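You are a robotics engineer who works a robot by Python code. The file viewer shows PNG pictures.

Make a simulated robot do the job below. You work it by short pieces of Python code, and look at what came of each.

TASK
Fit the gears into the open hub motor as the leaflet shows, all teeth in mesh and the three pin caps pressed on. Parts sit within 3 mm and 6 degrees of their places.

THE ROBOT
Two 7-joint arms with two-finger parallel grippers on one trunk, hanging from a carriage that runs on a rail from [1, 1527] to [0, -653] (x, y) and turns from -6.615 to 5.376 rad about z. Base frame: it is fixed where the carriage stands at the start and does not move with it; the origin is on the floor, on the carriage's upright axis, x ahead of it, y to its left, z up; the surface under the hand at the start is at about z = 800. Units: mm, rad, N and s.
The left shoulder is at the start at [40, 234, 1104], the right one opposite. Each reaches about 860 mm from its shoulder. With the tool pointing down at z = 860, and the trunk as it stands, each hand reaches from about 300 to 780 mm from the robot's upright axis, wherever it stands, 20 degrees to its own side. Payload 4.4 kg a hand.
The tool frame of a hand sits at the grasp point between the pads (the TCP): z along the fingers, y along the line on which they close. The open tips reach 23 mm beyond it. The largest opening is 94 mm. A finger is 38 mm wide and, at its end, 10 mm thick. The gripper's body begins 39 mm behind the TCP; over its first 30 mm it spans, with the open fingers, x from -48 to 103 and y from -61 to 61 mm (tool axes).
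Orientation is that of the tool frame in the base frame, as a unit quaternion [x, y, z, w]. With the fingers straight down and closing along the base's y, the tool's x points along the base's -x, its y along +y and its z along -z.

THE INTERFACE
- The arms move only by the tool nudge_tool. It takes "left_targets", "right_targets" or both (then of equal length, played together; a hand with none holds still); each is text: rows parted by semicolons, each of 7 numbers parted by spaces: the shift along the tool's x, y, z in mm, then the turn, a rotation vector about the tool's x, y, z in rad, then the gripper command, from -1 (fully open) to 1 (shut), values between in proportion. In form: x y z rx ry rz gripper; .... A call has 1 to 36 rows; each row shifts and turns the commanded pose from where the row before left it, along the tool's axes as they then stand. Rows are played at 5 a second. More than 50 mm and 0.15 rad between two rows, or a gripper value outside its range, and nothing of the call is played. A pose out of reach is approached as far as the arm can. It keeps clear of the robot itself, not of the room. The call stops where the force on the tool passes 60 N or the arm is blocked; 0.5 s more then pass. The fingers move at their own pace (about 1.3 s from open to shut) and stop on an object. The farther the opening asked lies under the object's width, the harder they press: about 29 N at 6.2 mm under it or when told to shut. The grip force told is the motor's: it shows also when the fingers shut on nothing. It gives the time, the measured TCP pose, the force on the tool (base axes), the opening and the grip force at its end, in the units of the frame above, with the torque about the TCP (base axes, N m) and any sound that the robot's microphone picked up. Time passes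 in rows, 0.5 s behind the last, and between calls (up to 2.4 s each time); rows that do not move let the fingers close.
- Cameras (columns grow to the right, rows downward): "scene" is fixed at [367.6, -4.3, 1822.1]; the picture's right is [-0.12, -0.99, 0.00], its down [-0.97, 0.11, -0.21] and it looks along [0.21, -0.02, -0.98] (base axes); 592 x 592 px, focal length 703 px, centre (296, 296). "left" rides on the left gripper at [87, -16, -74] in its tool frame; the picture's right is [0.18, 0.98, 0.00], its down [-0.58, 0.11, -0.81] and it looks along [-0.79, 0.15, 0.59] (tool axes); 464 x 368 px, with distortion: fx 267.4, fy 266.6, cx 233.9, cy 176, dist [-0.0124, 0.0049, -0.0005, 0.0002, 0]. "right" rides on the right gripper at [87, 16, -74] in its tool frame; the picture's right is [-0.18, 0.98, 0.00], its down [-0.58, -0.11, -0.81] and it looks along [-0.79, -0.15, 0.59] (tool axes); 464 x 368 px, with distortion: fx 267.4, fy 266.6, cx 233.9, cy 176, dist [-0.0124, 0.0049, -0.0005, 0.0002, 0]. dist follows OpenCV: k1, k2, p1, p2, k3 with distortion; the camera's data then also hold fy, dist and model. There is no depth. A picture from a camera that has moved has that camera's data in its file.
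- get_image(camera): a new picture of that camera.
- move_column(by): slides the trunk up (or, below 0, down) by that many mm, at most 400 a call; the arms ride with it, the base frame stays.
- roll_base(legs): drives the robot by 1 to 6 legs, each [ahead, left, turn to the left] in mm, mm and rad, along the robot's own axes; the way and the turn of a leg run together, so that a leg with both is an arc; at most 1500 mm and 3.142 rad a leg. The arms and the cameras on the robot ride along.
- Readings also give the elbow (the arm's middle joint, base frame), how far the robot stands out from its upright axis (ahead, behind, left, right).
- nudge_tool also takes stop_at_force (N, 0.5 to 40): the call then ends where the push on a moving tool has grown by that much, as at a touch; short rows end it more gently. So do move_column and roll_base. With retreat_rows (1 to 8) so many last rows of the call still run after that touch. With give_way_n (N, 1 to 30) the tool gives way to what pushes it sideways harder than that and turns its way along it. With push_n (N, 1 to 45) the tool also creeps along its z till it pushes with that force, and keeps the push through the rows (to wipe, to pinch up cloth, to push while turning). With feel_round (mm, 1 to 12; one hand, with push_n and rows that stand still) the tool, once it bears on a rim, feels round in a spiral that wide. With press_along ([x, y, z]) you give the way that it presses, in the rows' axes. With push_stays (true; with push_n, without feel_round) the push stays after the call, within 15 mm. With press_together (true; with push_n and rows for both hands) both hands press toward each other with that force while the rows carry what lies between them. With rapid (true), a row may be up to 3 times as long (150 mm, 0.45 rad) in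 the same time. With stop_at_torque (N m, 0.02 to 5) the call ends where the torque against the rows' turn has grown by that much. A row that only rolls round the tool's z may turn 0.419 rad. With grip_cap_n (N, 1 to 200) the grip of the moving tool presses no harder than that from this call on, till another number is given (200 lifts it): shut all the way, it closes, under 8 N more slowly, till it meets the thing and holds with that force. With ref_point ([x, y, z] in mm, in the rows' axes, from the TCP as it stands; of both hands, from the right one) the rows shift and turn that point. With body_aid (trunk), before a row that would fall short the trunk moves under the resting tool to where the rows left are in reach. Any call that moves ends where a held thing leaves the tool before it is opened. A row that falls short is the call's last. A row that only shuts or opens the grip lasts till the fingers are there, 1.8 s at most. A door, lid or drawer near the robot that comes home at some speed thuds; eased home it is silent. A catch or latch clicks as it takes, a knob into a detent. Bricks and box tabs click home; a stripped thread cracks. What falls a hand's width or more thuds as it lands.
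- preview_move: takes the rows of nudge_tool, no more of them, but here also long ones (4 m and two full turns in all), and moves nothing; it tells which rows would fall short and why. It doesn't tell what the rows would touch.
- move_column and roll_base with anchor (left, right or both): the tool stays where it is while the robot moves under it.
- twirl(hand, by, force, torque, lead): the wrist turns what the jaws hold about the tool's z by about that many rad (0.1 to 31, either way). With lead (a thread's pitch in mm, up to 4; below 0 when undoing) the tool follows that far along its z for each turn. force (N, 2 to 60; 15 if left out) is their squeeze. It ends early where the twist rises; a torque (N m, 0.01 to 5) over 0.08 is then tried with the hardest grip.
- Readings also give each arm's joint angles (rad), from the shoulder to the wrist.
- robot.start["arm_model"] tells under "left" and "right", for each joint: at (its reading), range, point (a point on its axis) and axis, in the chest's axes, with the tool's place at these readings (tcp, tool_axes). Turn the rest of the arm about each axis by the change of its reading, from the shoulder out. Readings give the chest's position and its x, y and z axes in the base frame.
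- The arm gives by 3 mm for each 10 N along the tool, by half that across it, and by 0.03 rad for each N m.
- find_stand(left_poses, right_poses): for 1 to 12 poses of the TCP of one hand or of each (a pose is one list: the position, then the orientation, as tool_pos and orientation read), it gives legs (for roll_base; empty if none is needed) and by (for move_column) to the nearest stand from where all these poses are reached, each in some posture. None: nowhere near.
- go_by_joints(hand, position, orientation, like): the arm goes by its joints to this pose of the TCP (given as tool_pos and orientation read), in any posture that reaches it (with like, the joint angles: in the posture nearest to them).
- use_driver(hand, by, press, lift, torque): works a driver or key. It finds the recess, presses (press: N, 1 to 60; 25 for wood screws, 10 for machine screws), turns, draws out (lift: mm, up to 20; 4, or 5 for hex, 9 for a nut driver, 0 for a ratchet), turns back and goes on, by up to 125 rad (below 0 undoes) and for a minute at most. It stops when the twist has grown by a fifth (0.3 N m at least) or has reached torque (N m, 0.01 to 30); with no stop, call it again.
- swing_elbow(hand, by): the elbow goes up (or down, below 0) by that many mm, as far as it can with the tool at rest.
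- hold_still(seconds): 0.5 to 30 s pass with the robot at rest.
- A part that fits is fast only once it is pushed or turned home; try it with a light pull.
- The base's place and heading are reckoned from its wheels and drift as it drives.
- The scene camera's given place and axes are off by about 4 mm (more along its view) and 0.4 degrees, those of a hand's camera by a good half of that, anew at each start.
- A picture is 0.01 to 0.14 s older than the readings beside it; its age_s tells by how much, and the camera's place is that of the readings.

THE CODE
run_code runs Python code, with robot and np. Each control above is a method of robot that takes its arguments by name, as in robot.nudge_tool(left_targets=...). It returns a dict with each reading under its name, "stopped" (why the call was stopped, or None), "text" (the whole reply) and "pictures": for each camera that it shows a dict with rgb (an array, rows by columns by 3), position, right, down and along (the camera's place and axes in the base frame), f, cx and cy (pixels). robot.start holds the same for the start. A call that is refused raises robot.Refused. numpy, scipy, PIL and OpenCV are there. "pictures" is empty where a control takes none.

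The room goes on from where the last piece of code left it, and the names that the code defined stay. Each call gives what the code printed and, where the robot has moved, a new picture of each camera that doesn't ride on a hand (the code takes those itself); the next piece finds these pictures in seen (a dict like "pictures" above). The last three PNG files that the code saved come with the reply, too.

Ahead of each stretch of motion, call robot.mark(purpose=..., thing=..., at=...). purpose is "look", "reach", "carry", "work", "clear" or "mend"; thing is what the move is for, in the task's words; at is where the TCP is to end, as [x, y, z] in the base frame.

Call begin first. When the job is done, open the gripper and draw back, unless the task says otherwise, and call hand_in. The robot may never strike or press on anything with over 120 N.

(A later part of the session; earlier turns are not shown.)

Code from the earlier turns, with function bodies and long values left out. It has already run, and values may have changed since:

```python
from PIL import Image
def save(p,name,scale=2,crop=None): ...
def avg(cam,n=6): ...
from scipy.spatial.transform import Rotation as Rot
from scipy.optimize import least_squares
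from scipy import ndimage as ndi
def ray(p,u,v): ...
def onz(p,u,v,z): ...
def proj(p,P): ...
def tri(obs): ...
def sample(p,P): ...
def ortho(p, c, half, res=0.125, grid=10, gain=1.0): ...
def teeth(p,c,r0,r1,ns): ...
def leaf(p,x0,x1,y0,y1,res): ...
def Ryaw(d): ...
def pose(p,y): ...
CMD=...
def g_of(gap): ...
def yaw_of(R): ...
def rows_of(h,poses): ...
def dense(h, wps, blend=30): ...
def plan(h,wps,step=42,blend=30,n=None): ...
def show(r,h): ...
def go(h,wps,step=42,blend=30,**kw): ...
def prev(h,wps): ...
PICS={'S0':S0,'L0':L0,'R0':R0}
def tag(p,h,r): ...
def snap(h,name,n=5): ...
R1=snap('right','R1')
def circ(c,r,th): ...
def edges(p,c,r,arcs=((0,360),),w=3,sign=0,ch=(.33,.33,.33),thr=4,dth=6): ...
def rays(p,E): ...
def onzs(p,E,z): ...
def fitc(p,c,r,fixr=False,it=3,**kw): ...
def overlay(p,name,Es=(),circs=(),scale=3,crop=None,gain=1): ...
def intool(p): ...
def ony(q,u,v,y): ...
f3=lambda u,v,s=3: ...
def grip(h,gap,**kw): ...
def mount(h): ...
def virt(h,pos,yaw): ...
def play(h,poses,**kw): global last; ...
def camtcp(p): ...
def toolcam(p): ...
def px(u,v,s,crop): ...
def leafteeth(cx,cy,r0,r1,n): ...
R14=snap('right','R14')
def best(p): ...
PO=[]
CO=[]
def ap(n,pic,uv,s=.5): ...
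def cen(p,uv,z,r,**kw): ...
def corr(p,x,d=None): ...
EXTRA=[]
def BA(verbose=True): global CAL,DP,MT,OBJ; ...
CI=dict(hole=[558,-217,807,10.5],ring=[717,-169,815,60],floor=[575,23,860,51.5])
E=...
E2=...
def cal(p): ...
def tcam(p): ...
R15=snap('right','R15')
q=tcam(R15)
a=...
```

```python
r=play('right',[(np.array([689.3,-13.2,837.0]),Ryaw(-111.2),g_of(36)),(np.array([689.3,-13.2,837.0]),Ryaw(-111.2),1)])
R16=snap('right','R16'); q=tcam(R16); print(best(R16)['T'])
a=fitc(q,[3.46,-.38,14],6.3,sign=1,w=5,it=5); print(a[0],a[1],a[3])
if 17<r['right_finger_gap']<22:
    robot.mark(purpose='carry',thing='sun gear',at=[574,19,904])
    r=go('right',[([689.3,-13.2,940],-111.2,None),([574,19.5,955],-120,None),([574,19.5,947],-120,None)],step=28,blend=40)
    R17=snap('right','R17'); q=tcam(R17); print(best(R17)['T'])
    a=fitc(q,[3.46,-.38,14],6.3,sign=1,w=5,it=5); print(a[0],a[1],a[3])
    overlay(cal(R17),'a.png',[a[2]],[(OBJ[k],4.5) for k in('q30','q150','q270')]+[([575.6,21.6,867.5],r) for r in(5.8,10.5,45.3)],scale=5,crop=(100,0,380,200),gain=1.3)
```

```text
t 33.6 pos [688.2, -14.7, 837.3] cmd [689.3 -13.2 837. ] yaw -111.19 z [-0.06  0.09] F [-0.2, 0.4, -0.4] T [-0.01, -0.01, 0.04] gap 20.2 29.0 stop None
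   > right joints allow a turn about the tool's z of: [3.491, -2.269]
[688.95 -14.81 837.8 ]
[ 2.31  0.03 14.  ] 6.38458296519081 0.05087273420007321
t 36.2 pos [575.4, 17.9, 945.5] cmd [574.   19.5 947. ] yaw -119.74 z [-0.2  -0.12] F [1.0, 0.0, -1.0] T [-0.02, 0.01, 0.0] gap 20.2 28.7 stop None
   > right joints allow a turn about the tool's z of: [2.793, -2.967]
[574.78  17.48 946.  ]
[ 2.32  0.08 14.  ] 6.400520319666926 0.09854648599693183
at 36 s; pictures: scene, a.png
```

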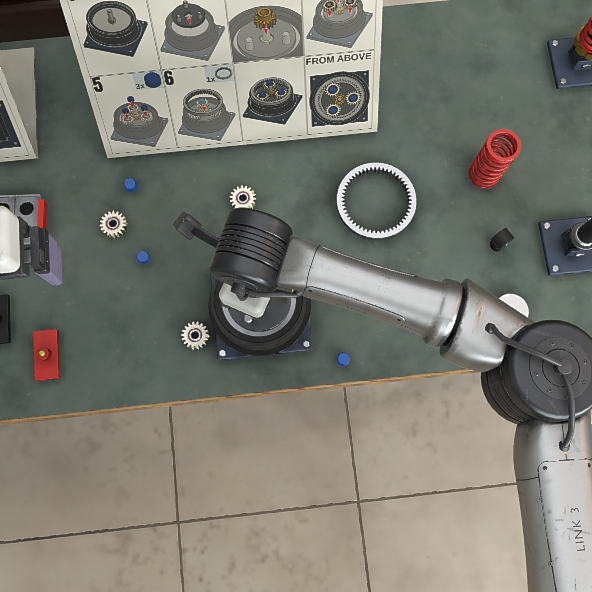

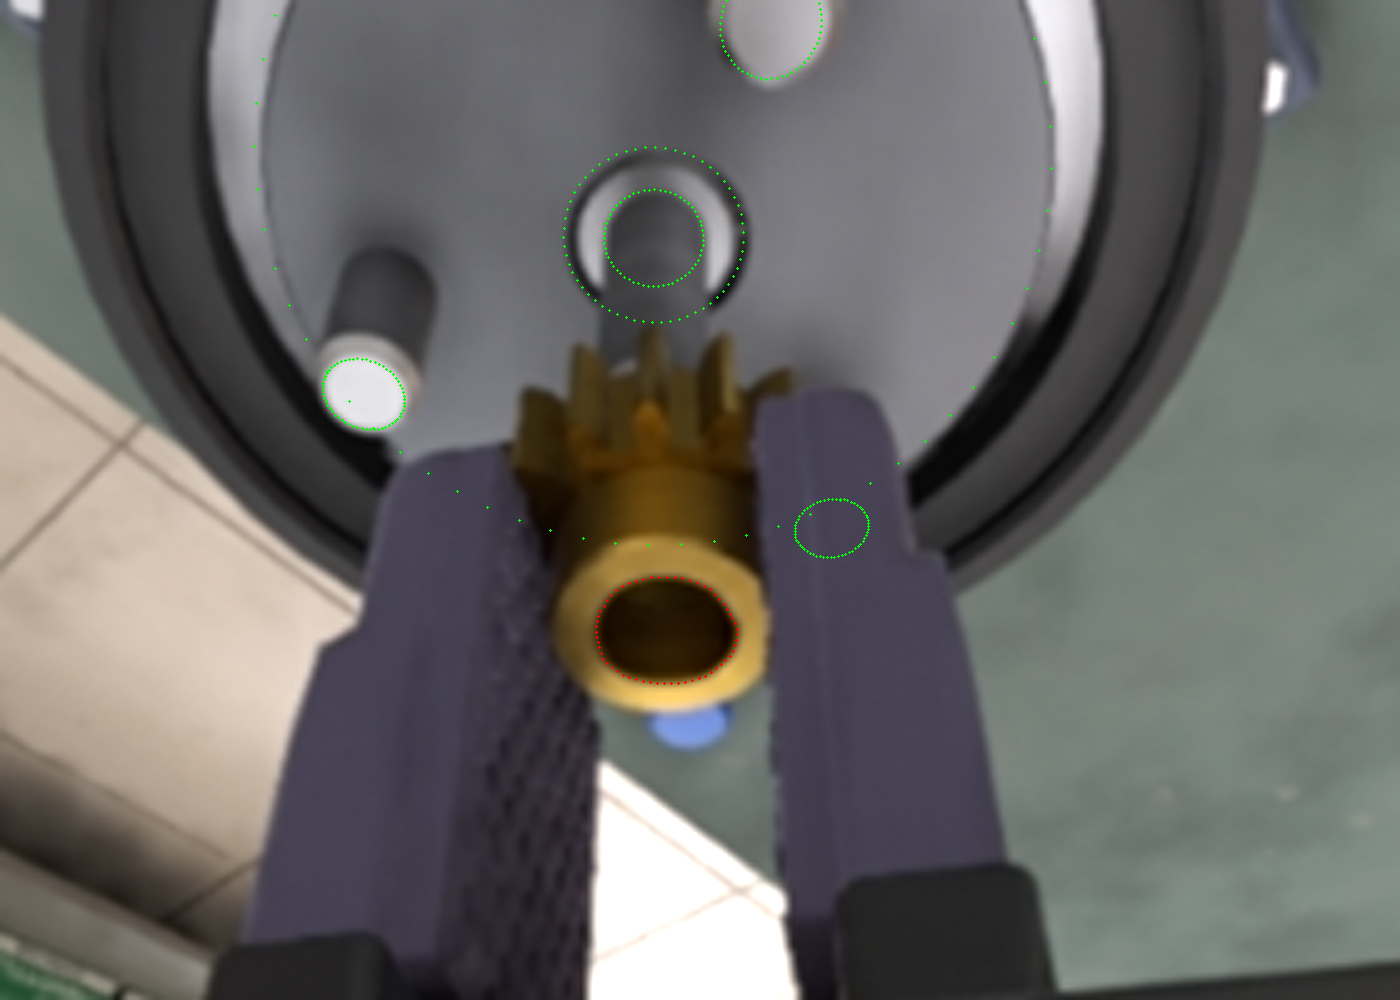

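```python
def down(h,xy,z1,dz,yaw=None,**kw):
    # first row makes the side correction, then straight down
    z0=CMD[h]['p'][2]; R=CMD[h]['R'] if yaw is None else Ryaw(yaw); zs=[]; z=z0
    while z>z1+1e-6:
        z=max(z1,z-(dz(z) if callable(dz) else dz)); zs.append(z)
    r=play(h,[(np.array([xy[0],xy[1],z]),R,CMD[h]['g']) for z in zs],**kw)
    if r['stopped'] and "row's line" in r['stopped']: CMD[h]['p']=np.array([xy[0],xy[1],r[h+'_tool_pos'][2]]); CMD[h]['R']=R
    return r
r=down('right',(573.9,21.7),902,lambda z:1.2 if z>935 or z<909 else 3.5,stop_at_force=7)
R18=snap('right','R18'); q=tcam(R18); print(best(R18)['T'])
a=fitc(q,[2.3,0,14],6.3,sign=1,w=3,it=5); print(a[0],a[1],a[3])
overlay(cal(R18),'a.png',[a[2]],[(OBJ[k],4.5) for k in('q30','q150','q270','shaft')],scale=5,crop=(100,0,380,200),gain=1.3)
```

```text
t 41.4 pos [573.7, 19.5, 905.2] cmd [573.91  21.54 905.3 ] yaw -120.25 z [-0.06  0.1 ] F [-0.3, 1.5, 0.5] T [0.0, 0.05, -0.01] gap 20.2 28.7 stop stopped in row 23 (right hand): the force on the tool changed by as much as was asked; the commanded pose now lies on the row's line, as far along as the tool got
   > right joints allow a turn about the tool's z of: [2.967, -2.967]
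   > stopped in row 23 (right hand): the force on the tool changed by as much as was asked; the commanded pose now lies on the row's line, as far along as the tool got
[574.19  20.   905.23]
[ 2.51  0.07 14.  ] 6.565724557921633 0.048548731274794754
at 41 s; pictures: scene, a.png
```

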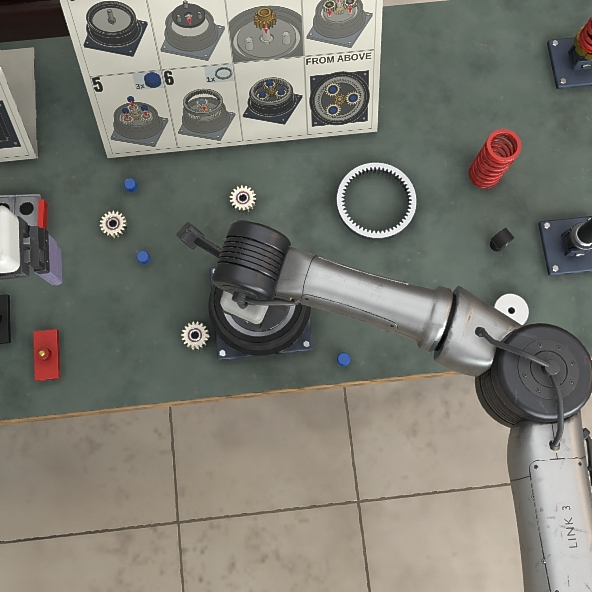

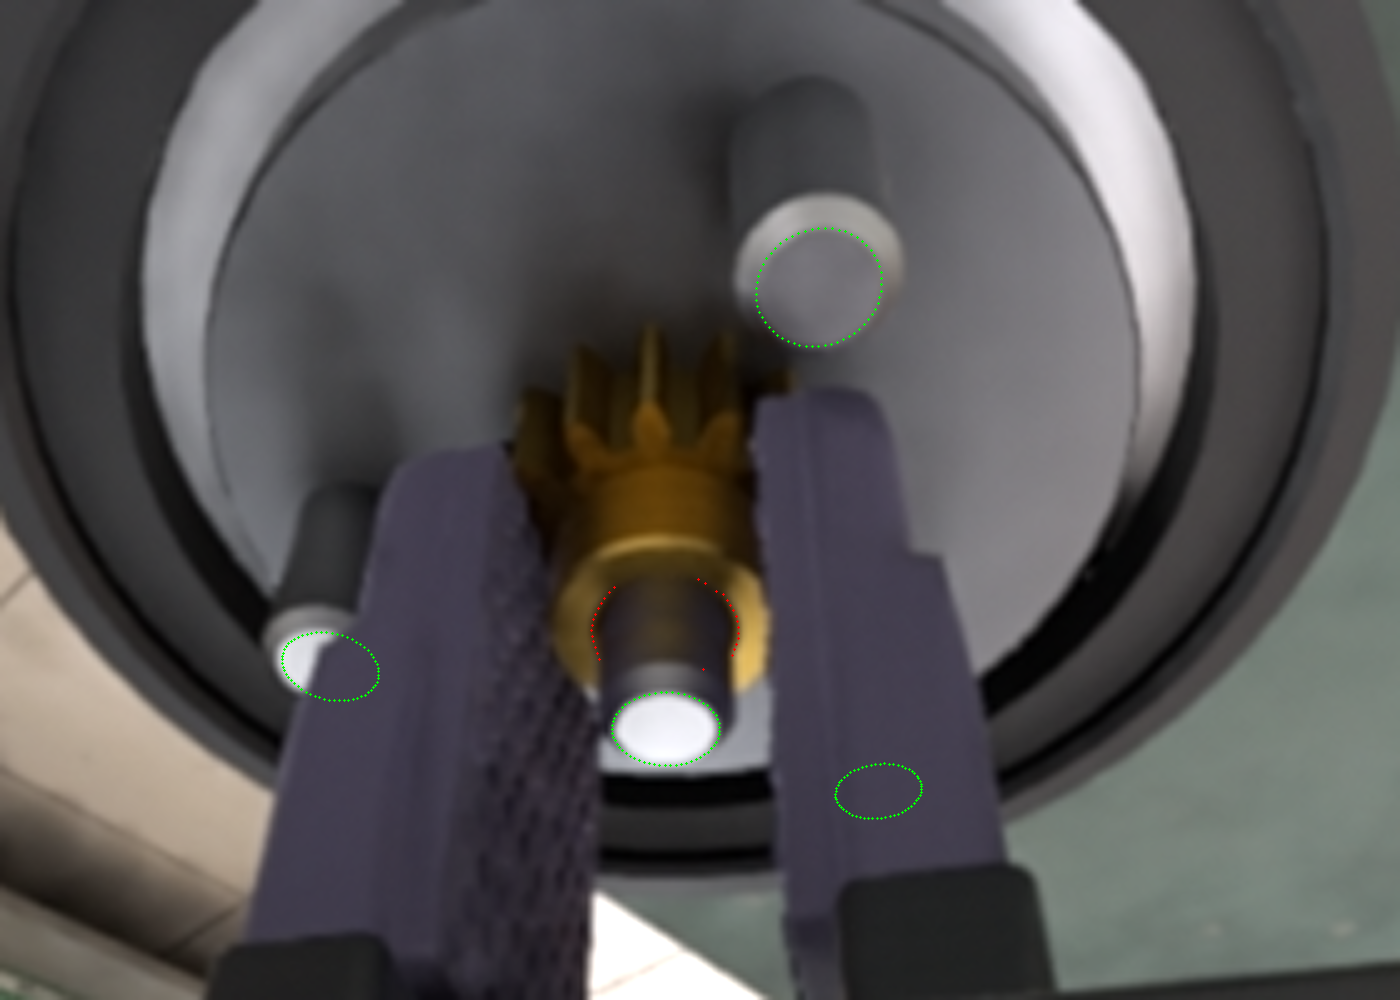

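```python
robot.mark(purpose='clear',thing='sun gear',at=[470,-140,1060])
r=grip('right',25)
r=go('right',[([573.9,21.5,965],-120,25),([470,-140,1060],-100,25)],step=42,blend=22)
S19=snap('scene','S19'); C=cal(S19)
print(teeth(C,[575.6,22,880],14,16.5,[14,15,16]))
Image.fromarray(ortho(C,[575.6,22,880],50,.1)).save('a.png')
M=[575.6,21.8]
cs=[([*M,861.5],51.5),([*M,868],51.5),([*M,868],60.5),([*M,873],61),([*M,873],65.5)]
overlay(cal(R14),'b.png',circs=cs,scale=8,crop=(0,80,150,230),gain=2.2)
overlay(cal(R18),'c.png',circs=cs,scale=4,crop=(60,0,420,200),gain=2.2)
```

```text
t 42.1 pos [573.7, 19.5, 905.1] cmd [573.9  21.7 905.2] yaw -120.25 z [-0.06  0.1 ] F [-0.7, -0.7, -0.7] T [0.01, 0.03, -0.02] gap 25.1 0.0 stop None
   > left_mean force: [0.18, -0.17, -0.1]
   > right_mean force: [-0.05, 0.01, 0.5]
   > right joints allow a turn about the tool's z of: [2.967, -2.967]
t 44.4 pos [470.4, -141.4, 1060.9] cmd [ 470. -140. 1060.] yaw -100.14 z [0.26 0.22] F [0.0, 0.1, -0.7] T [0.01, 0.01, -0.01] gap 25.1 0.2 stop None
   > right joints allow a turn about the tool's z of: [3.142, -2.793]
[(15, np.float64(40.9), np.float64(5.97)), (16, np.float64(6.1), np.float64(-1.07)), (14, np.float64(3.9), np.float64(-2.15))]
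at 44 s; pictures: scene, a.png, b.png, c.png
```

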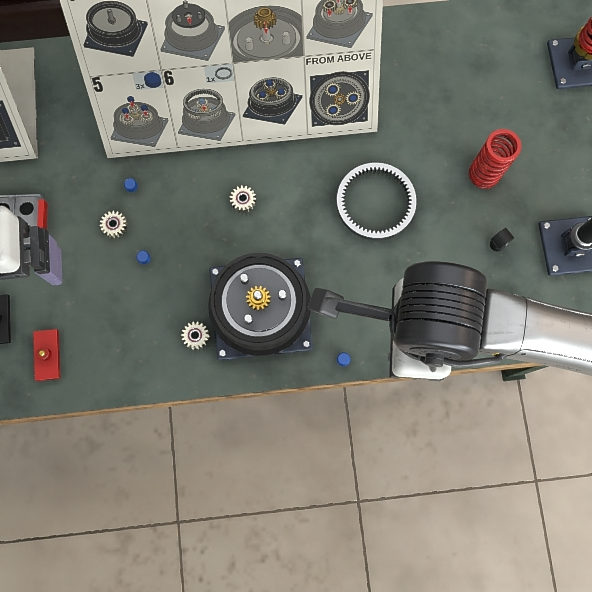

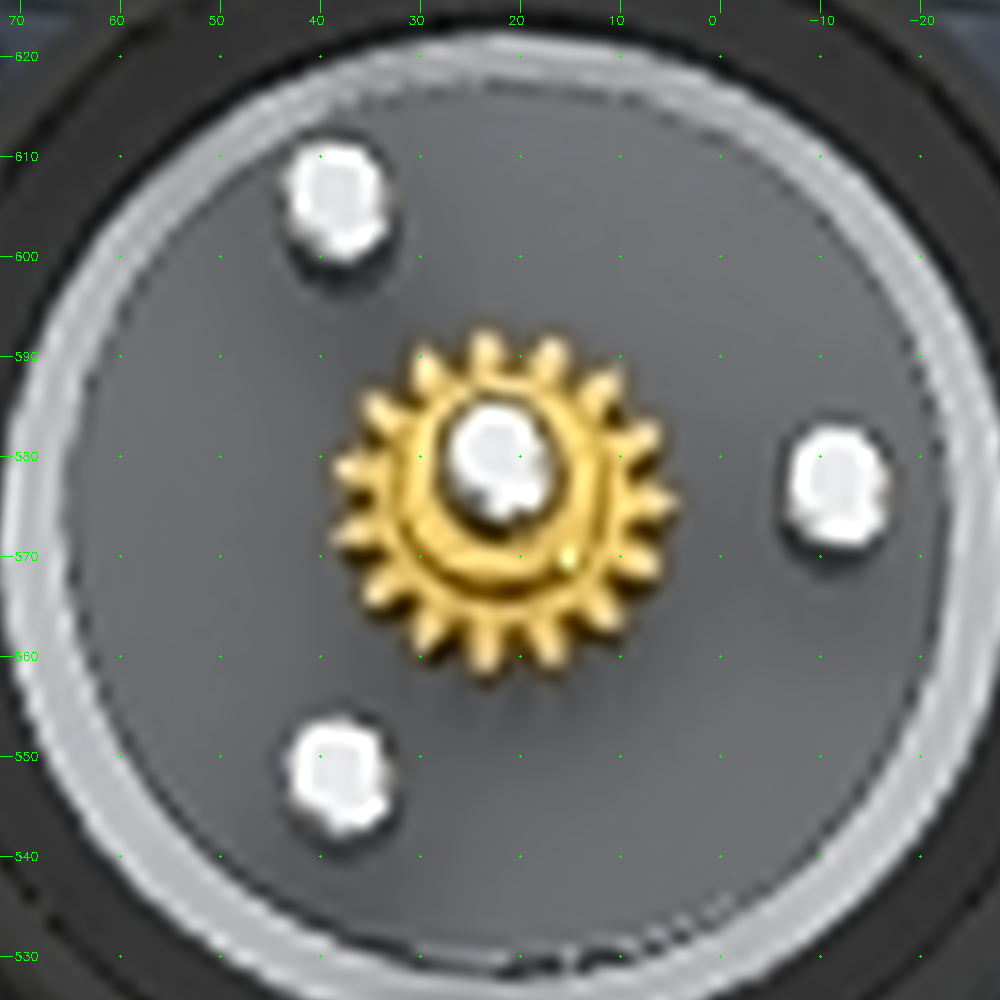

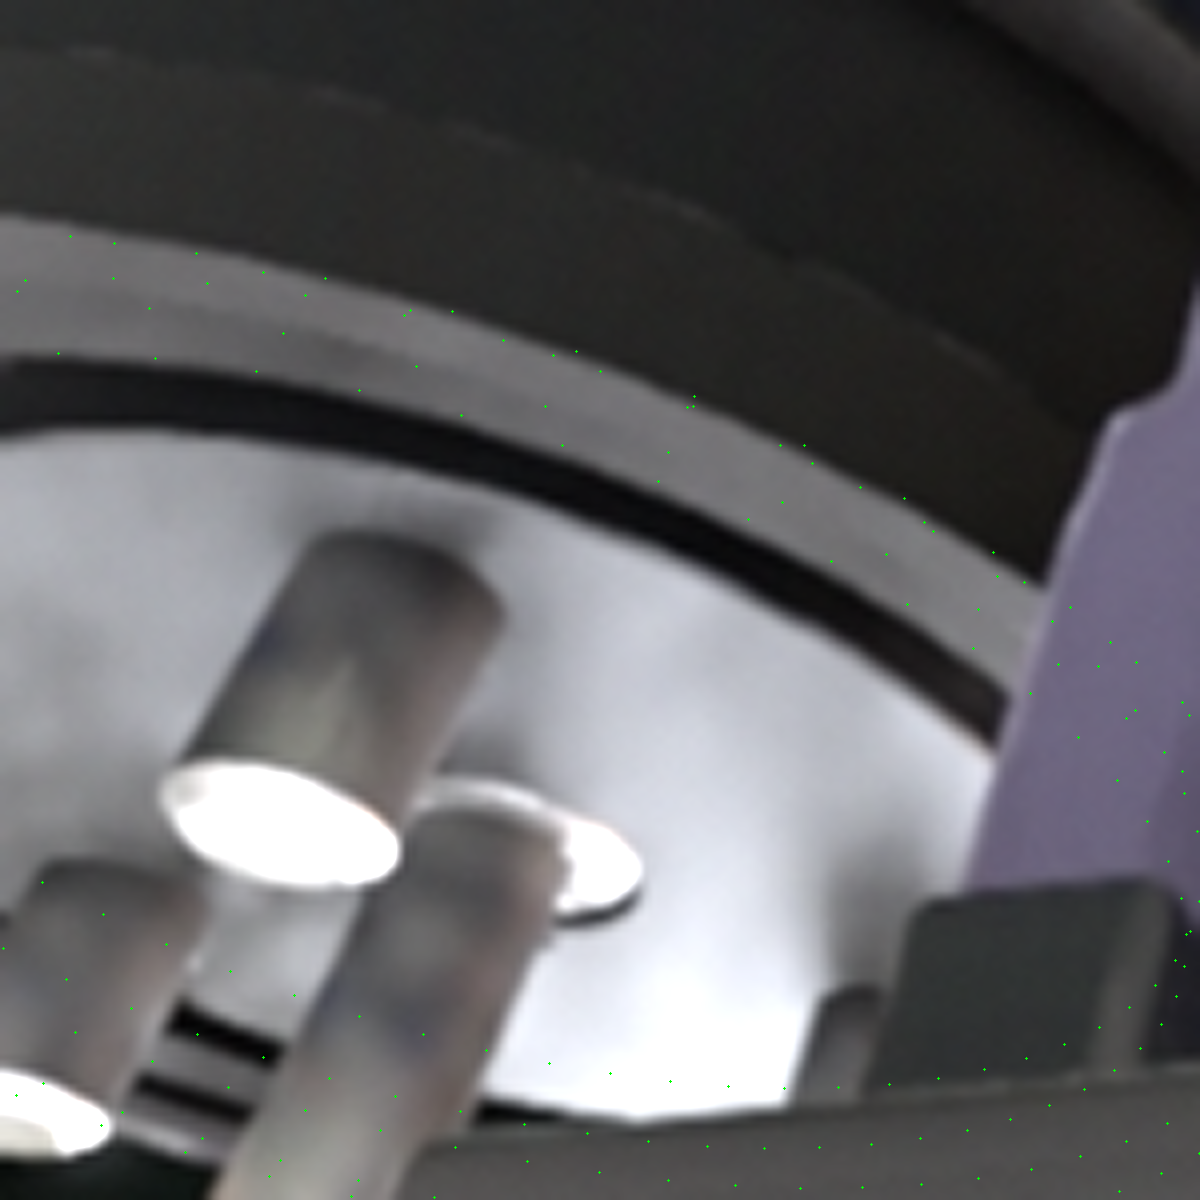

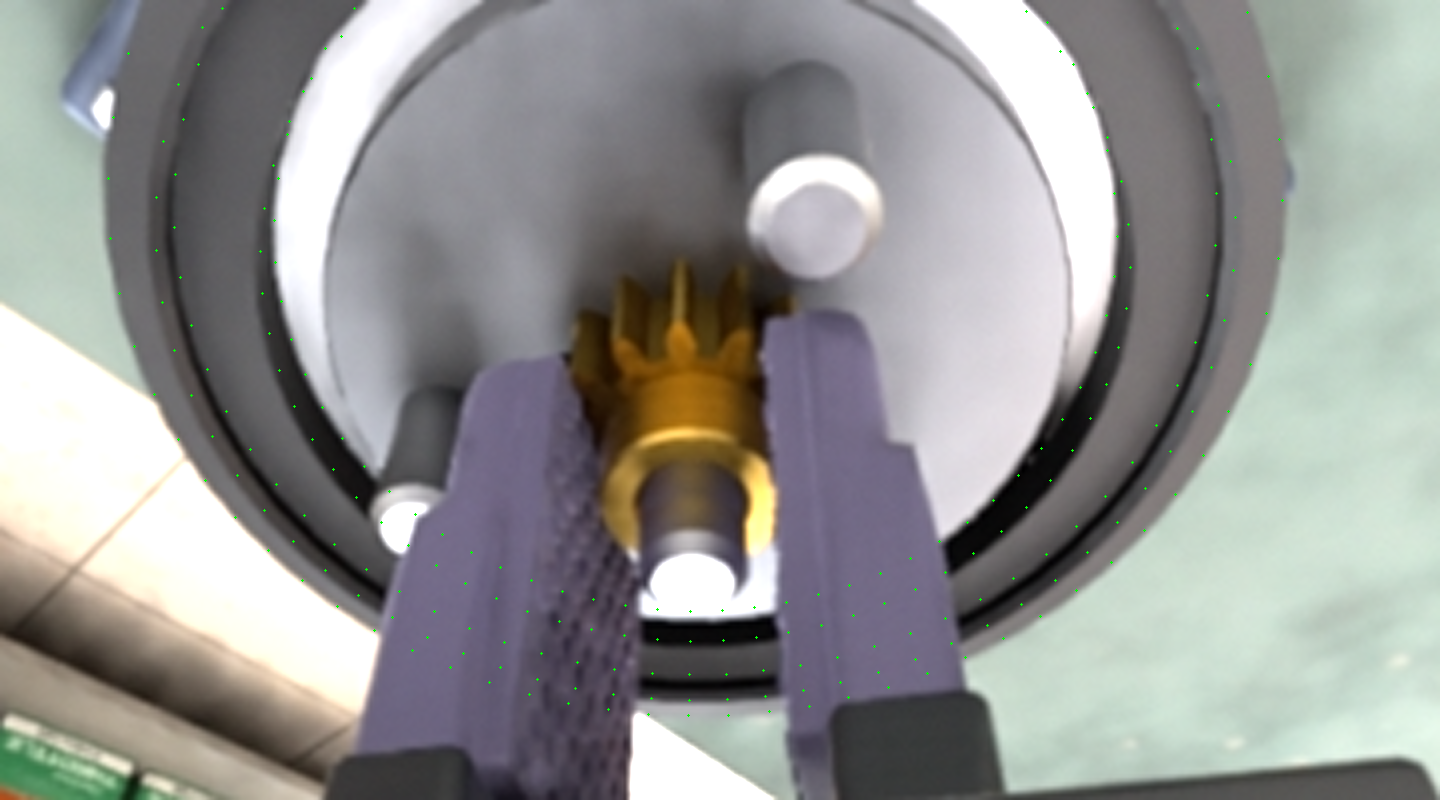

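```python
robot.mark(purpose='reach',thing='first planet gear',at=[746,31,830])
r=robot.roll_base(legs=[[0,0,-0.47]]); last=r; print(r['text'])
for h in('left','right'): CMD[h]['p']=np.array(r[h+'_tool_pos']);CMD[h]['R']=Rot.from_quat(r[h+'_orientation'])
L1=snap('left','L1'); B=best(L1); CMD['left']['p']=B['T'];CMD['left']['R']=B['RR']; print(B['T'])
overlay(cal(L1),'a.png',circs=[(OBJ[k],6.3) for k in('p1','p2','c1','c2')]+[(OBJ['ring'][:3],60.3)])
```

```text
time_s: 46.3
left_tool_pos: [631.5, -18.5, 1158.8]
left_orientation: [0.231, 0.973, 0.0, 0.0]
left_wrist_force: [-0.5, 0.3, 0.2]
left_wrist_torque: [0.03, 0.04, 0.0]
left_finger_gap: 93.8
left_finger_force: 0.0
left_joint angles: [1.784, 0.688, -1.286, 1.41, -1.464, 2.009, -2.37]
left_elbow: [502.9, 248.9, 1179.0]
right_tool_pos: [355.5, -337.7, 1060.9]
right_orientation: [0.894, 0.448, 0.003, 0.0]
right_wrist_force: [-0.5, 0.0, -0.2]
right_wrist_torque: [-0.01, 0.01, -0.03]
right_finger_gap: 25.1
right_finger_force: 0.0
right_joint angles: [1.714, 0.661, -1.415, 1.922, -1.381, 1.754, -0.11]
right_elbow: [113.4, -552.3, 1155.9]
trunk travel left (down, up): [-243.0, 527.0]
robot x, y, heading: [1.1, -3.4, -0.466]
stands out: [627.0, 94.0, 528.0, 509.0]
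chest position: [0.1, 0.9, 1105.5]
chest axes: [[0.8929, -0.4502, 0.0], [0.4502, 0.8929, 0.0003], [-0.0001, -0.0003, 1.0]]
[ 631.53  -18.67 1158.49]
at 46 s; pictures: scene, a.png
```

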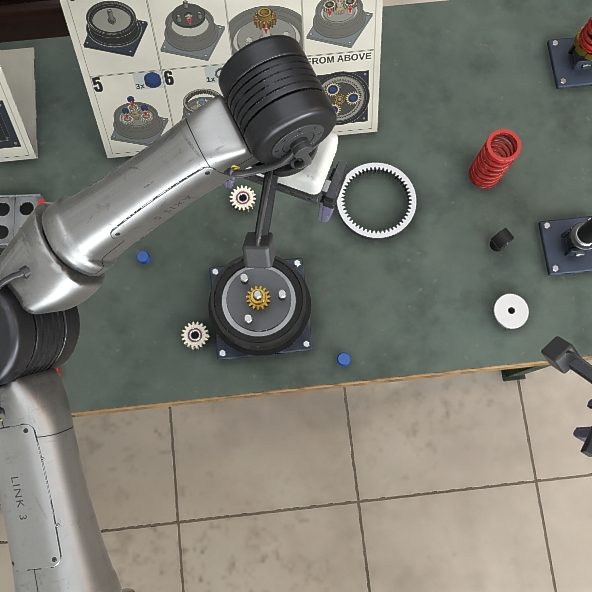

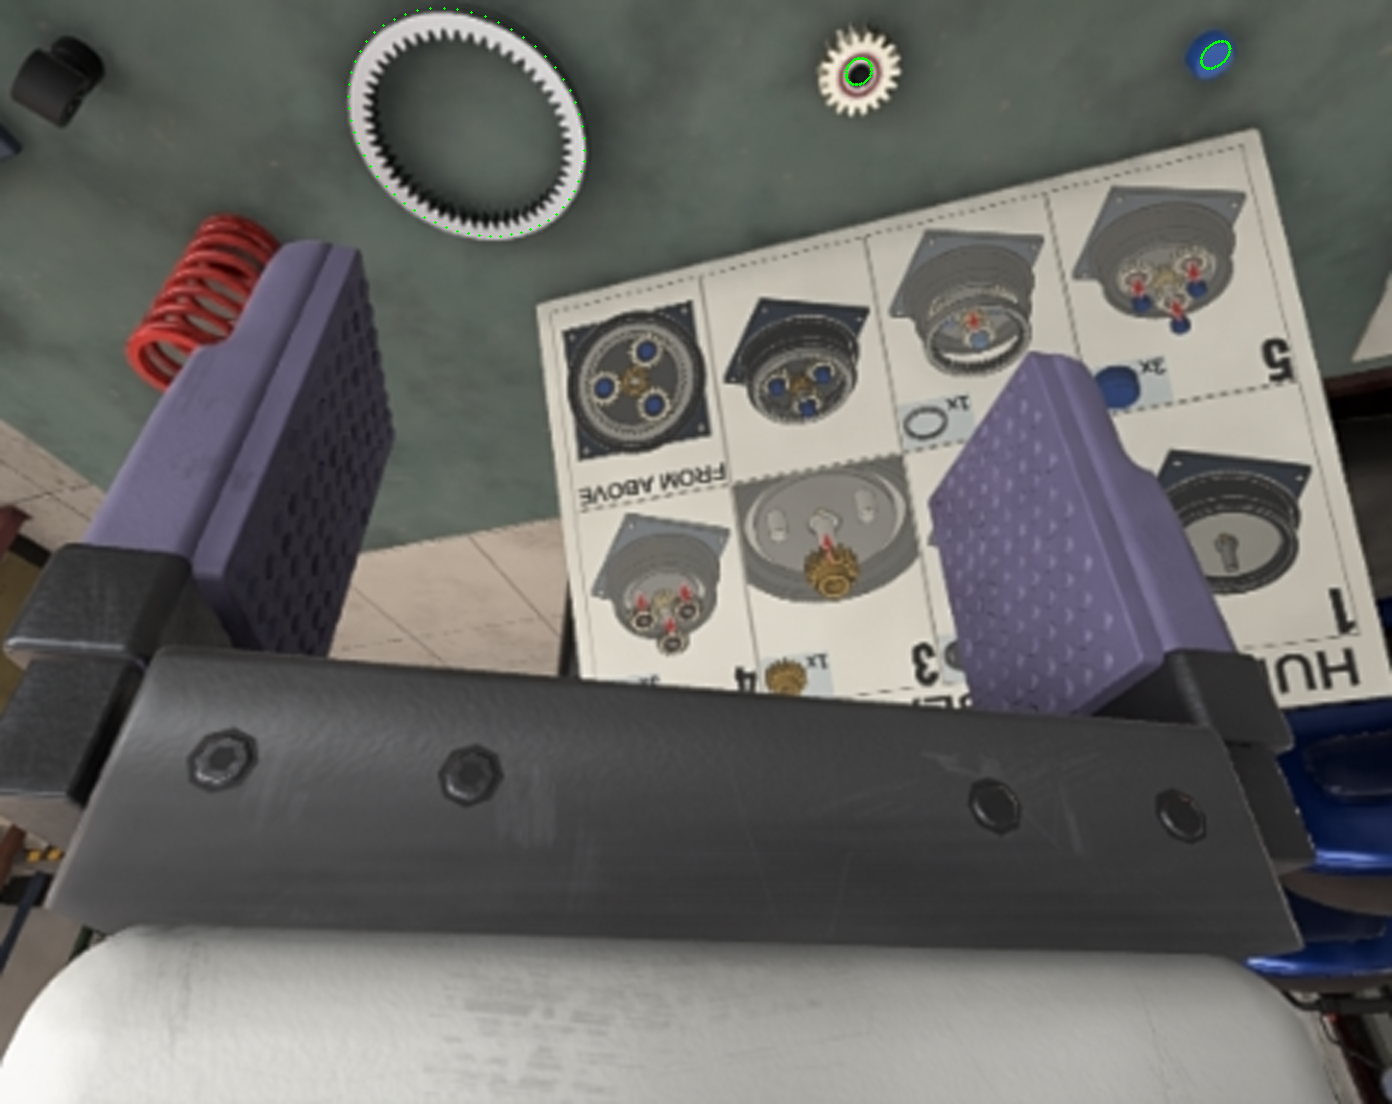

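```python
C=cal(S19)
for k in('p1','p2','p3'): print(k,teeth(C,OBJ[k],17,19.5,[18]))
def Rt(y,t): return Ryaw(y)*Rot.from_euler('y',-t,degrees=True)
print(Rt(0,12).apply([1,0,0]),Rt(0,12).apply([0,0,1]))
prev('left',[([746,31,885],39,0),([746,31,830],39,0),([746,31,930],39,0),([576,-12,935],80,0),([576,-12,896],80,0),([576,-12,935],80,0),([727,229,900],14,0),([727,229,830],14,0),([547,37,935],-20,0),([547,37,896],-20,0),([544,120,935],Rt(-56.6,12),0),([544,120,830],Rt(-56.6,12),0),([604,38,935],Rt(20,12),0),([604,38,896],Rt(20,12),0),([787,200,900],0,0),([787,200,826],0,0)])
r=go('left',[([741,27,930],39.2,56),([741,27,885],39.2,56)],step=42,blend=30)
L2=snap('left','L2'); print(best(L2)['T'])
overlay(cal(L2),'a.png',circs=[(OBJ[k],6.3) for k in('p1','p2','c1','c2')])
```

```text
p1 [(18, np.float64(47.8), np.float64(-0.74))]
p2 [(18, np.float64(44.7), np.float64(-5.78))]
p3 [(18, np.float64(45.3), np.float64(3.38))]
[-0.98  0.   -0.21] [ 0.21  0.   -0.98]
every row is in reach
t 49.1 pos [740.4, 26.9, 885.8] cmd [741.  27. 885.] yaw 39.26 z [-0.04  0.11] F [-0.2, 0.5, 0.0] T [-0.03, -0.01, 0.02] gap 56.2 0.0 stop None
   > left joints allow a turn about the tool's z of: [1.396, -4.538]
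[740.65  27.01 885.7 ]
at 49 s; pictures: scene, a.png
```

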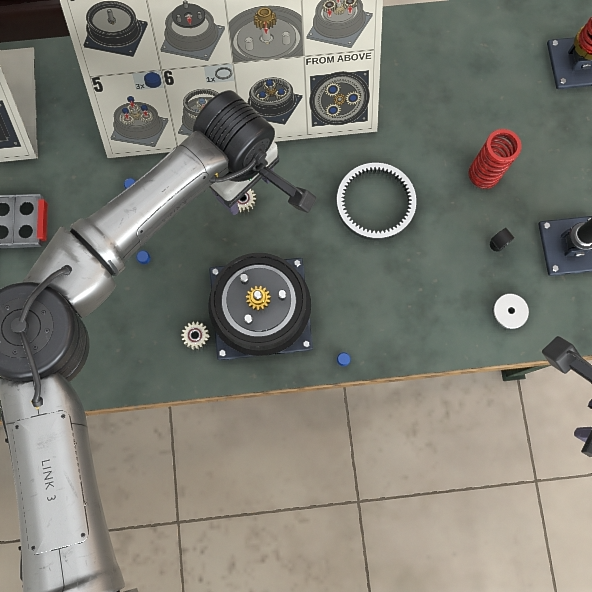

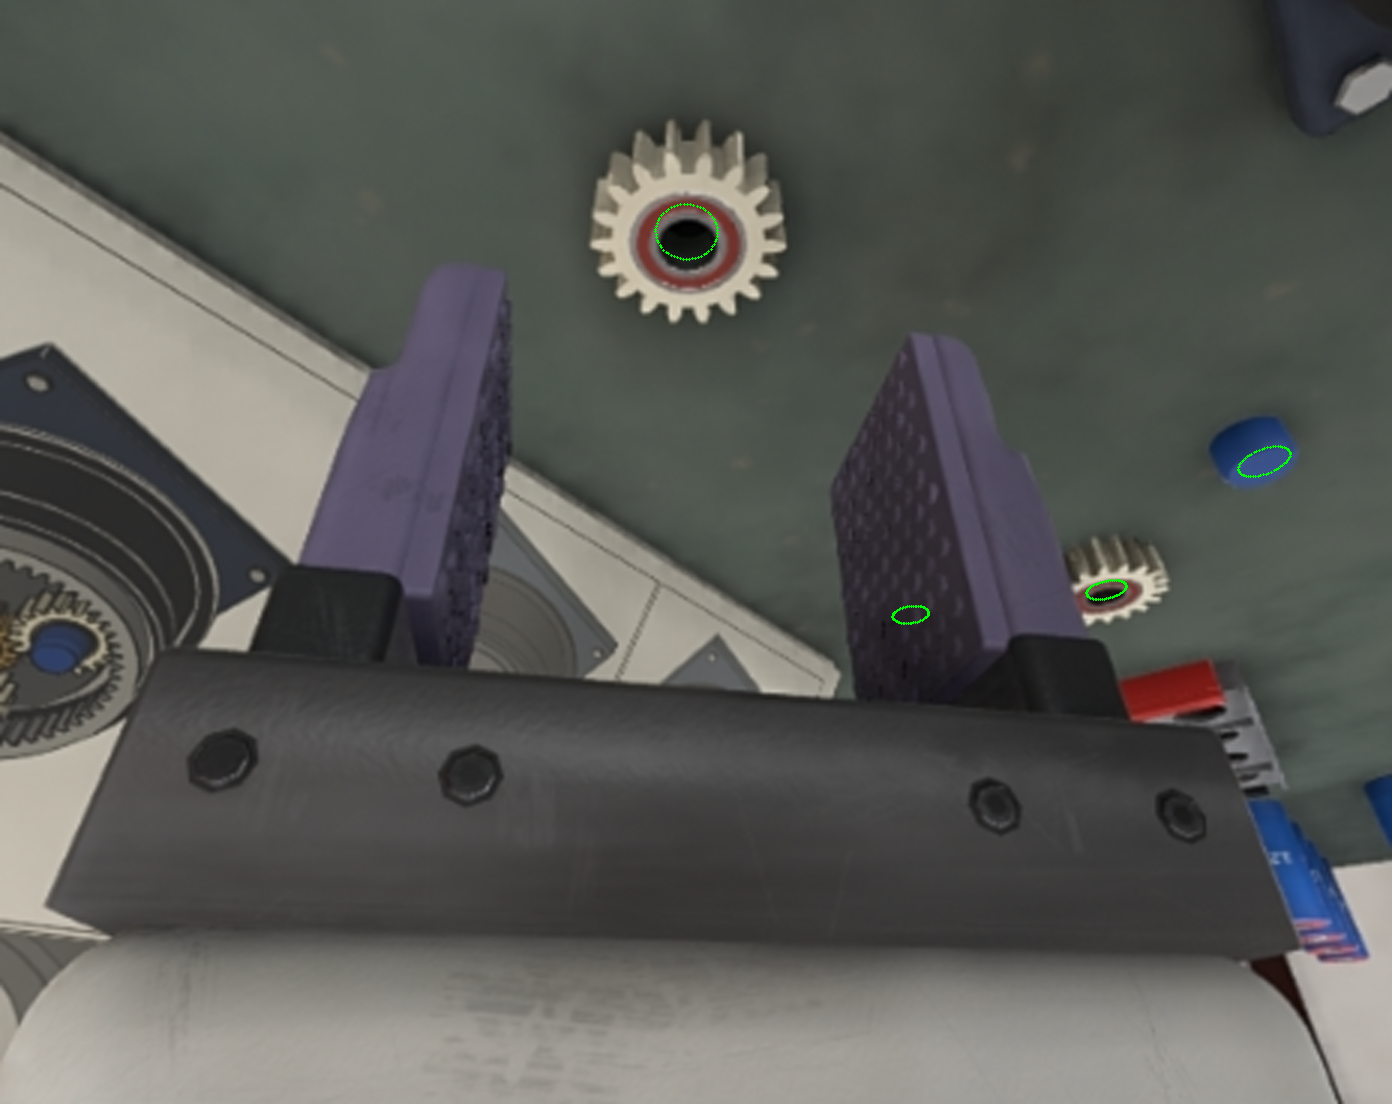

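```python
def gearR(th,N,rt,rr):
    # outline radius of an involute-like gear, tooth at th=0
    a=np.abs((th*N/(2*np.pi)+.5)%1-.5)
    return np.interp(a,[0,.08,.235,.29,.5],[rt,rt,rt-2,rr,rr])
def fitgear(p,c,ph,N=18,rt=20,freez=False,arcs=None,rin=14.,mask=None):
    th=np.radians(np.concatenate([np.arange(a,b,1.) for a,b in (arcs or ((0,360),))])); rs=np.arange(rt-6,rt+1.6,.4)[:,None]
    T=1/(1+np.exp((rs-gearR(th-np.radians(ph),N,rt,rt-4.3))/.45)); im=ndi.spline_filter(p['f32'][...,0].astype(float))
    def f(x):
        z=x[3] if freez else c[2]; P=np.stack([x[0]+rs*np.cos(th+x[2]/20),x[1]+rs*np.sin(th+x[2]/20),np.full(T.shape,z)],-1)
        uv=proj(p,P); g=ndi.map_coordinates(im,[uv[...,1],uv[...,0]],order=3,prefilter=False,mode='nearest')
        g=(g-g.mean())/g.std(); return (g-(T-T.mean())/T.std()).ravel()
    o=least_squares(f,[c[0],c[1],0,c[2]],diff_step=None,x_scale=1); x=o.x
    return np.array([x[0],x[1],x[3]]),ph+np.degrees(x[2]/20),1-o.cost/T.size
q=tcam(R1)
for dl in (1.25,2):
  print([ony(q,*f3(*uv),s*(41.15+dl)).round(1).tolist() for uv,s in (((991,205),1),((394,301),-1),((968,395),1),((494,463),-1),((1110,515),1),((283,602),-1))])
q=tcam(L1)
for dl in (1.25,2):
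  print([ony(q,*f3(*uv),s*(46.9+dl)).round(1).tolist() for uv,s in (((358,250),-1),((1029,353),1),((394,438),-1),((930,497),1),((226,577),-1),((1143,672),1))])
B=cal(L2)
for z in (812,815,818):
    c=onz(B,229,80.5,z); a=fitc(B,c,12,sign=1); print(a[0],a[1],fitgear(B,a[0],-.8,arcs=((-50,150),)))
```

```text
[[17.6, 42.4, 23.0], [18.6, -42.4, 22.1], [-19.1, 42.4, 24.3], [-18.9, -42.4, 22.5], [18.2, 42.4, -29.1], [19.1, -42.4, -29.7]]
[[15.8, 43.2, 25.8], [17.7, -43.2, 23.3], [-22.0, 43.2, 27.1], [-20.2, -43.2, 23.7], [16.3, 43.2, -27.8], [18.2, -43.1, -29.1]]
[[16.6, -48.2, 18.4], [16.7, 48.2, 17.9], [-21.8, -48.2, 19.4], [-19.3, 48.2, 18.4], [15.6, -48.2, -32.7], [16.6, 48.2, -34.7]]
[[14.9, -48.9, 20.5], [15.9, 48.9, 19.0], [-24.3, -48.9, 21.6], [-20.6, 48.9, 19.5], [14.0, -48.9, -31.7], [15.7, 48.9, -34.2]]
[749.56  35.29 812.  ] 12.290132194656536 (array([749.57,  35.2 , 812.  ]), np.float64(-0.7361082035117448), np.float64(0.9435083715365379))
[748.2   33.76 815.  ] 12.039976575222054 (array([748.16,  33.61, 815.  ]), np.float64(-0.7442230694963682), np.float64(0.9649835020451153))
[746.85  32.23 818.  ] 11.792493541275086 (array([746.75,  32.01, 818.  ]), np.float64(-0.7403802141984989), np.float64(0.9680286907917038))
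at 49 s; pictures: none, as the robot has not moved
```

```python
OLDP={n for n in PICS if n.startswith('R') or n=='L0'}
def BA(verbose=True):
    global MT,CAL,OBJ,DP
    MT={h:mount(h) for h in('left','right')}
    pn=sorted({o[1] for o in PO+CO}); Bp={n:(best(PICS[n]) if 'h' in PICS[n] else PICS[n]) for n in pn}; hp=[n for n in pn if 'h' in Bp[n]]
    names=sorted({o[0] for o in PO}); cn=sorted({o[0] for o in CO}); x0=[0.]*(24+6*len(hp))
    for n in names:
        ob=[(Bp[o[1]],*o[2]) for o in PO if o[0]==n]; x0+=list(OBJ[n] if n in OBJ else tri(ob)[0] if len(ob)>1 else onz(*ob[0],814))
    for n in cn: x0+=CI[n]
    x0=np.array(x0); x0[:18]=np.r_[CAL['scene'],CAL['right'],CAL['left']]
    def un(x):
        cal=dict(scene=x[:6],right=x[6:12],left=x[12:18],old=x[18:24]); i=24; dp={n:x[i+6*k:i+6*k+6] for k,n in enumerate(hp)}; i+=6*len(hp)
        ob={n:x[i+3*k:i+3*k+3] for k,n in enumerate(names)}; i+=3*len(names); ob.update({n:x[i+4*k:i+4*k+4] for k,n in enumerate(cn)}); return cal,dp,ob
    def f(x,rep=False):
        cal,dp,ob=un(x); o=cal['old']; C={}
        for n in pn:
            d=dp.get(n)
            if n in OLDP: d=d+o+np.r_[np.cross(o[3:]/1000,Bp[n]['T']-[575,22,880]),0,0,0]
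            C[n]=corr(Bp[n],cal[Bp[n].get('h','scene')],d)
        res=[cal['scene']/[4,4,8,7,7,7],cal['right']/[2.5,2.5,2.5,4,4,4],cal['left']/[2.5,2.5,2.5,4,4,4],o/[3,4,1,1,1,5]]+[dp[n]/([.4,.4,.4,1.2,1.2,1.2] if n!='L0' else [2,2,1,2,2,2]) for n in hp]
        for n,pic,uv,s in PO:
            e=proj(C[pic],ob[n])-uv; res.append(e/s)
            if rep and np.abs(e).max()>2*s: print('  outlier',n,pic,e)
        for pic,P,uv,s in TO:
            e=proj(C[pic],C[pic]['T']+C[pic]['RR'].apply(P))-uv; res.append(e/s)
            if rep and np.abs(e).max()>2*s: print('  outlier',P,pic,e)
        for n,pic,E in CO:
            c=ob[n]; X=onzs(C[pic],E,c[2]); th=np.arctan2(X[:,1]-c[1],X[:,0]-c[0]); uv=proj(C[pic],circ(c,c[3],th)); t=proj(C[pic],circ(c,c[3],th+1e-3))-uv; t/=np.linalg.norm(t,axis=1)[:,None]
            e=(E-uv)[:,0]*t[:,1]-(E-uv)[:,1]*t[:,0]; res.append(e/.8)
        res.append([g(cal,ob,C) for g in EXTRA]); res.append((x-x0)[24+6*len(hp):]/200)
        return np.concatenate(res)
    o=least_squares(f,x0,loss='soft_l1',max_nfev=15); f(o.x,True); CAL,DP,OBJ=un(o.x); sd=un(np.sqrt(np.diag(np.linalg.inv(o.jac.T@o.jac))))
    print('cost',o.cost)
    for k in CAL: print(k,CAL[k],sd[0][k])
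    if verbose:
        for k in OBJ: print(k,OBJ[k],sd[2][k])
TO=[]
CP=[(18.6,22.3),(18.6,22.3),(-18.6,22.6),(-18.6,22.6),(18.7,-29.5),(18.7,-29.5)]
for (x,z),(uv,s) in zip(CP,(((991,205),1),((394,301),-1),((968,395),1),((494,463),-1),((1110,515),1),((283,602),-1))): TO.append(('R1',[x,s*42.3,z],np.array(f3(*uv)),1.2))
for (x,z),(uv,s) in zip(CP,(((358,250),-1),((1029,353),1),((394,438),-1),((930,497),1),((226,577),-1),((1143,672),1))): TO.append(('L1',[x,s*48.05,z],np.array(f3(*uv)),1.2))
CO.append(('ring','L1',fitc(cal(L1),OBJ['ring'][:3],60.3,sign=-1)[2]))
ap('p1','L1',f3(859.5,74.5));ap('c1','L1',f3(1215,58));ap('p1','L2',proj(B,[748.18,33.68,815]),.3);ap('c2','L2',f3(1262,466),.8);ap('p2','L2',f3(1105,595),.7)
ap('bolt2','L2',f3(1367,90),.8);ap('bolt2','S0',px(317,289,7,(170,230)));ap('lfR','L1',f3(536,302),1);ap('lfL','L1',f3(1258,127),1)
ap('c3','S0',px(120,1043,5,(320,150)));ap('c3','R17',px(689,725,5,(100,0)),1)
for a,b in(('c1','c3'),('bolt','bolt2')): EXTRA.append(lambda cal,ob,C,a=a,b=b:(ob[a][2]-ob[b][2])/.1)
BA()
B=cal(L2)
for z in (812,815): print(fitgear(B,onz(B,229,80.5,z),-.8,arcs=((-50,150),)))
```

```text
outlier shaft R14 [1.51 1.22]
  outlier q150 R14 [-2.1  -0.32]
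  outlier bolt2 S0 [-1.46  0.36]
  outlier [18.6, 48.05, 22.3] L1 [ 0.02 -2.84]
  outlier [-18.6, -48.05, 22.6] L1 [ 0.4  -2.45]
  outlier [18.7, -48.05, -29.5] L1 [-0.58 -3.19]
  outlier [18.7, 48.05, -29.5] L1 [-0.63 -6.61]
cost 68.66369925347772
scene [ 0.14  0.21  2.4  -4.24 -1.23  6.21] [2.98 2.99 2.19 2.8  3.02 2.98]
right [-2.66 -0.51  0.05  0.12 -2.04  0.84] [0.33 0.29 0.31 1.38 1.85 2.1 ]
left [ 1.84  0.61  3.06 -2.15 -0.01  0.52] [0.54 0.38 0.62 2.03 2.23 2.79]
old [-0.27  0.24  0.09  0.33 -0.13 -0.57] [0.72 0.83 0.76 1.01 0.97 3.  ]
bolt [635.77 -38.81 814.02] [0.75 0.79 0.87]
bolt2 [635.84  85.21 814.02] [0.74 1.27 0.88]
c1 [786.88 200.5  812.69] [1.13 1.06 1.13]
c2 [671.12 188.52 812.74] [0.84 1.12 1.13]
c3 [486.49 -89.72 813.39] [1.03 1.57 1.63]
lfL [836.05 233.3  807.59] [2.48 1.75 3.68]
lfR [ 834.33 -186.87  807.59] [2.53 1.48 3.68]
p1 [745.98  31.53 814.59] [0.7  0.73 1.13]
p2 [726.83 229.19 814.59] [1.02 1.17 1.13]
p3 [544.09 120.53 814.6 ] [0.84 1.07 1.13]
pinA [ 573.24 -186.2   827.81] [0.96 0.86 0.92]
pinB [ 581.54 -242.75  827.8 ] [1.09 0.85 0.92]
pinC [ 528.43 -221.68  827.82] [1.03 0.94 0.92]
q150 [546.61  37.68 888.43] [0.73 0.91 0.85]
q270 [575.53 -11.55 888.44] [0.76 0.84 0.85]
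q30 [603.78  38.18 888.43] [0.73 0.8  0.85]
shaft [575.45  22.3  903.14] [0.82 0.83 0.9 ]
sun [688.83 -13.13 823.15] [0.7  0.72 0.9 ]
floor [574.78  22.24 860.48  52.13] [0.86 0.87 1.61 0.7 ]
hole [ 560.96 -216.96  807.94   10.47] [1.03 0.87 1.05 0.07]
ring [ 720.57 -169.67  815.17   60.38] [0.87 0.7  0.85 0.11]
(array([747.27,  32.52, 812.  ]), np.float64(-0.8152674277720336), np.float64(0.9651253903485145))
(array([745.86,  30.93, 815.  ]), np.float64(-0.8107918476841733), np.float64(0.9682091608797458))
at 49 s; pictures: none, as the robot has not moved
```

```python
r=go('left',[([746.2,31.3,855],39.2,52),([746.2,31.3,829.5],39.2,52)],step=22)
L3=snap('left','L3'); print(best(L3)['T']); q=tcam(L3)
for z in (13,15,17,19):
    a=fitc(q,onz(q,*proj(q,[0,0,15.5]),z),12,sign=1,w=5,it=4); print(a[0],a[1],a[3],fitgear(q,a[0],0,arcs=((100,260),)))
overlay(L3,'a.png',[a[2]],scale=6,crop=(130,50,340,200))
```

```text
t 50.6 pos [745.3, 31.4, 828.6] cmd [746.2  31.3 829.5] yaw 39.26 z [0.03 0.25] F [0.4, -0.2, -0.1] T [0.03, -0.03, 0.02] gap 52.0 0.1 stop None
   > left joints allow a turn about the tool's z of: [1.396, -4.538]
[745.26  31.65 828.87]
[ 1.81 -0.39 13.  ] 10.820572735905097 0.10465598237269624 (array([ 1.91, -1.33, 13.  ]), np.float64(-0.02277569741327428), np.float64(0.9448455351050508))
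[-0.26 -0.04 15.  ] 11.068259458842721 0.12000197252024947 (array([-0.31, -0.98, 15.  ]), np.float64(-0.010298762005319683), np.float64(0.9682806904319238))
[-2.33  0.31 17.  ] 11.33036418314759 0.11724986875968924 (array([-2.53, -0.63, 17.  ]), np.float64(0.0025963730212136458), np.float64(0.971469421952274))
[-4.4   0.66 19.  ] 11.587999007340446 0.105727506019063 (array([-4.75, -0.29, 19.  ]), np.float64(0.004765330037007602), np.float64(0.9549128952410858))
at 51 s; pictures: scene, a.png
```

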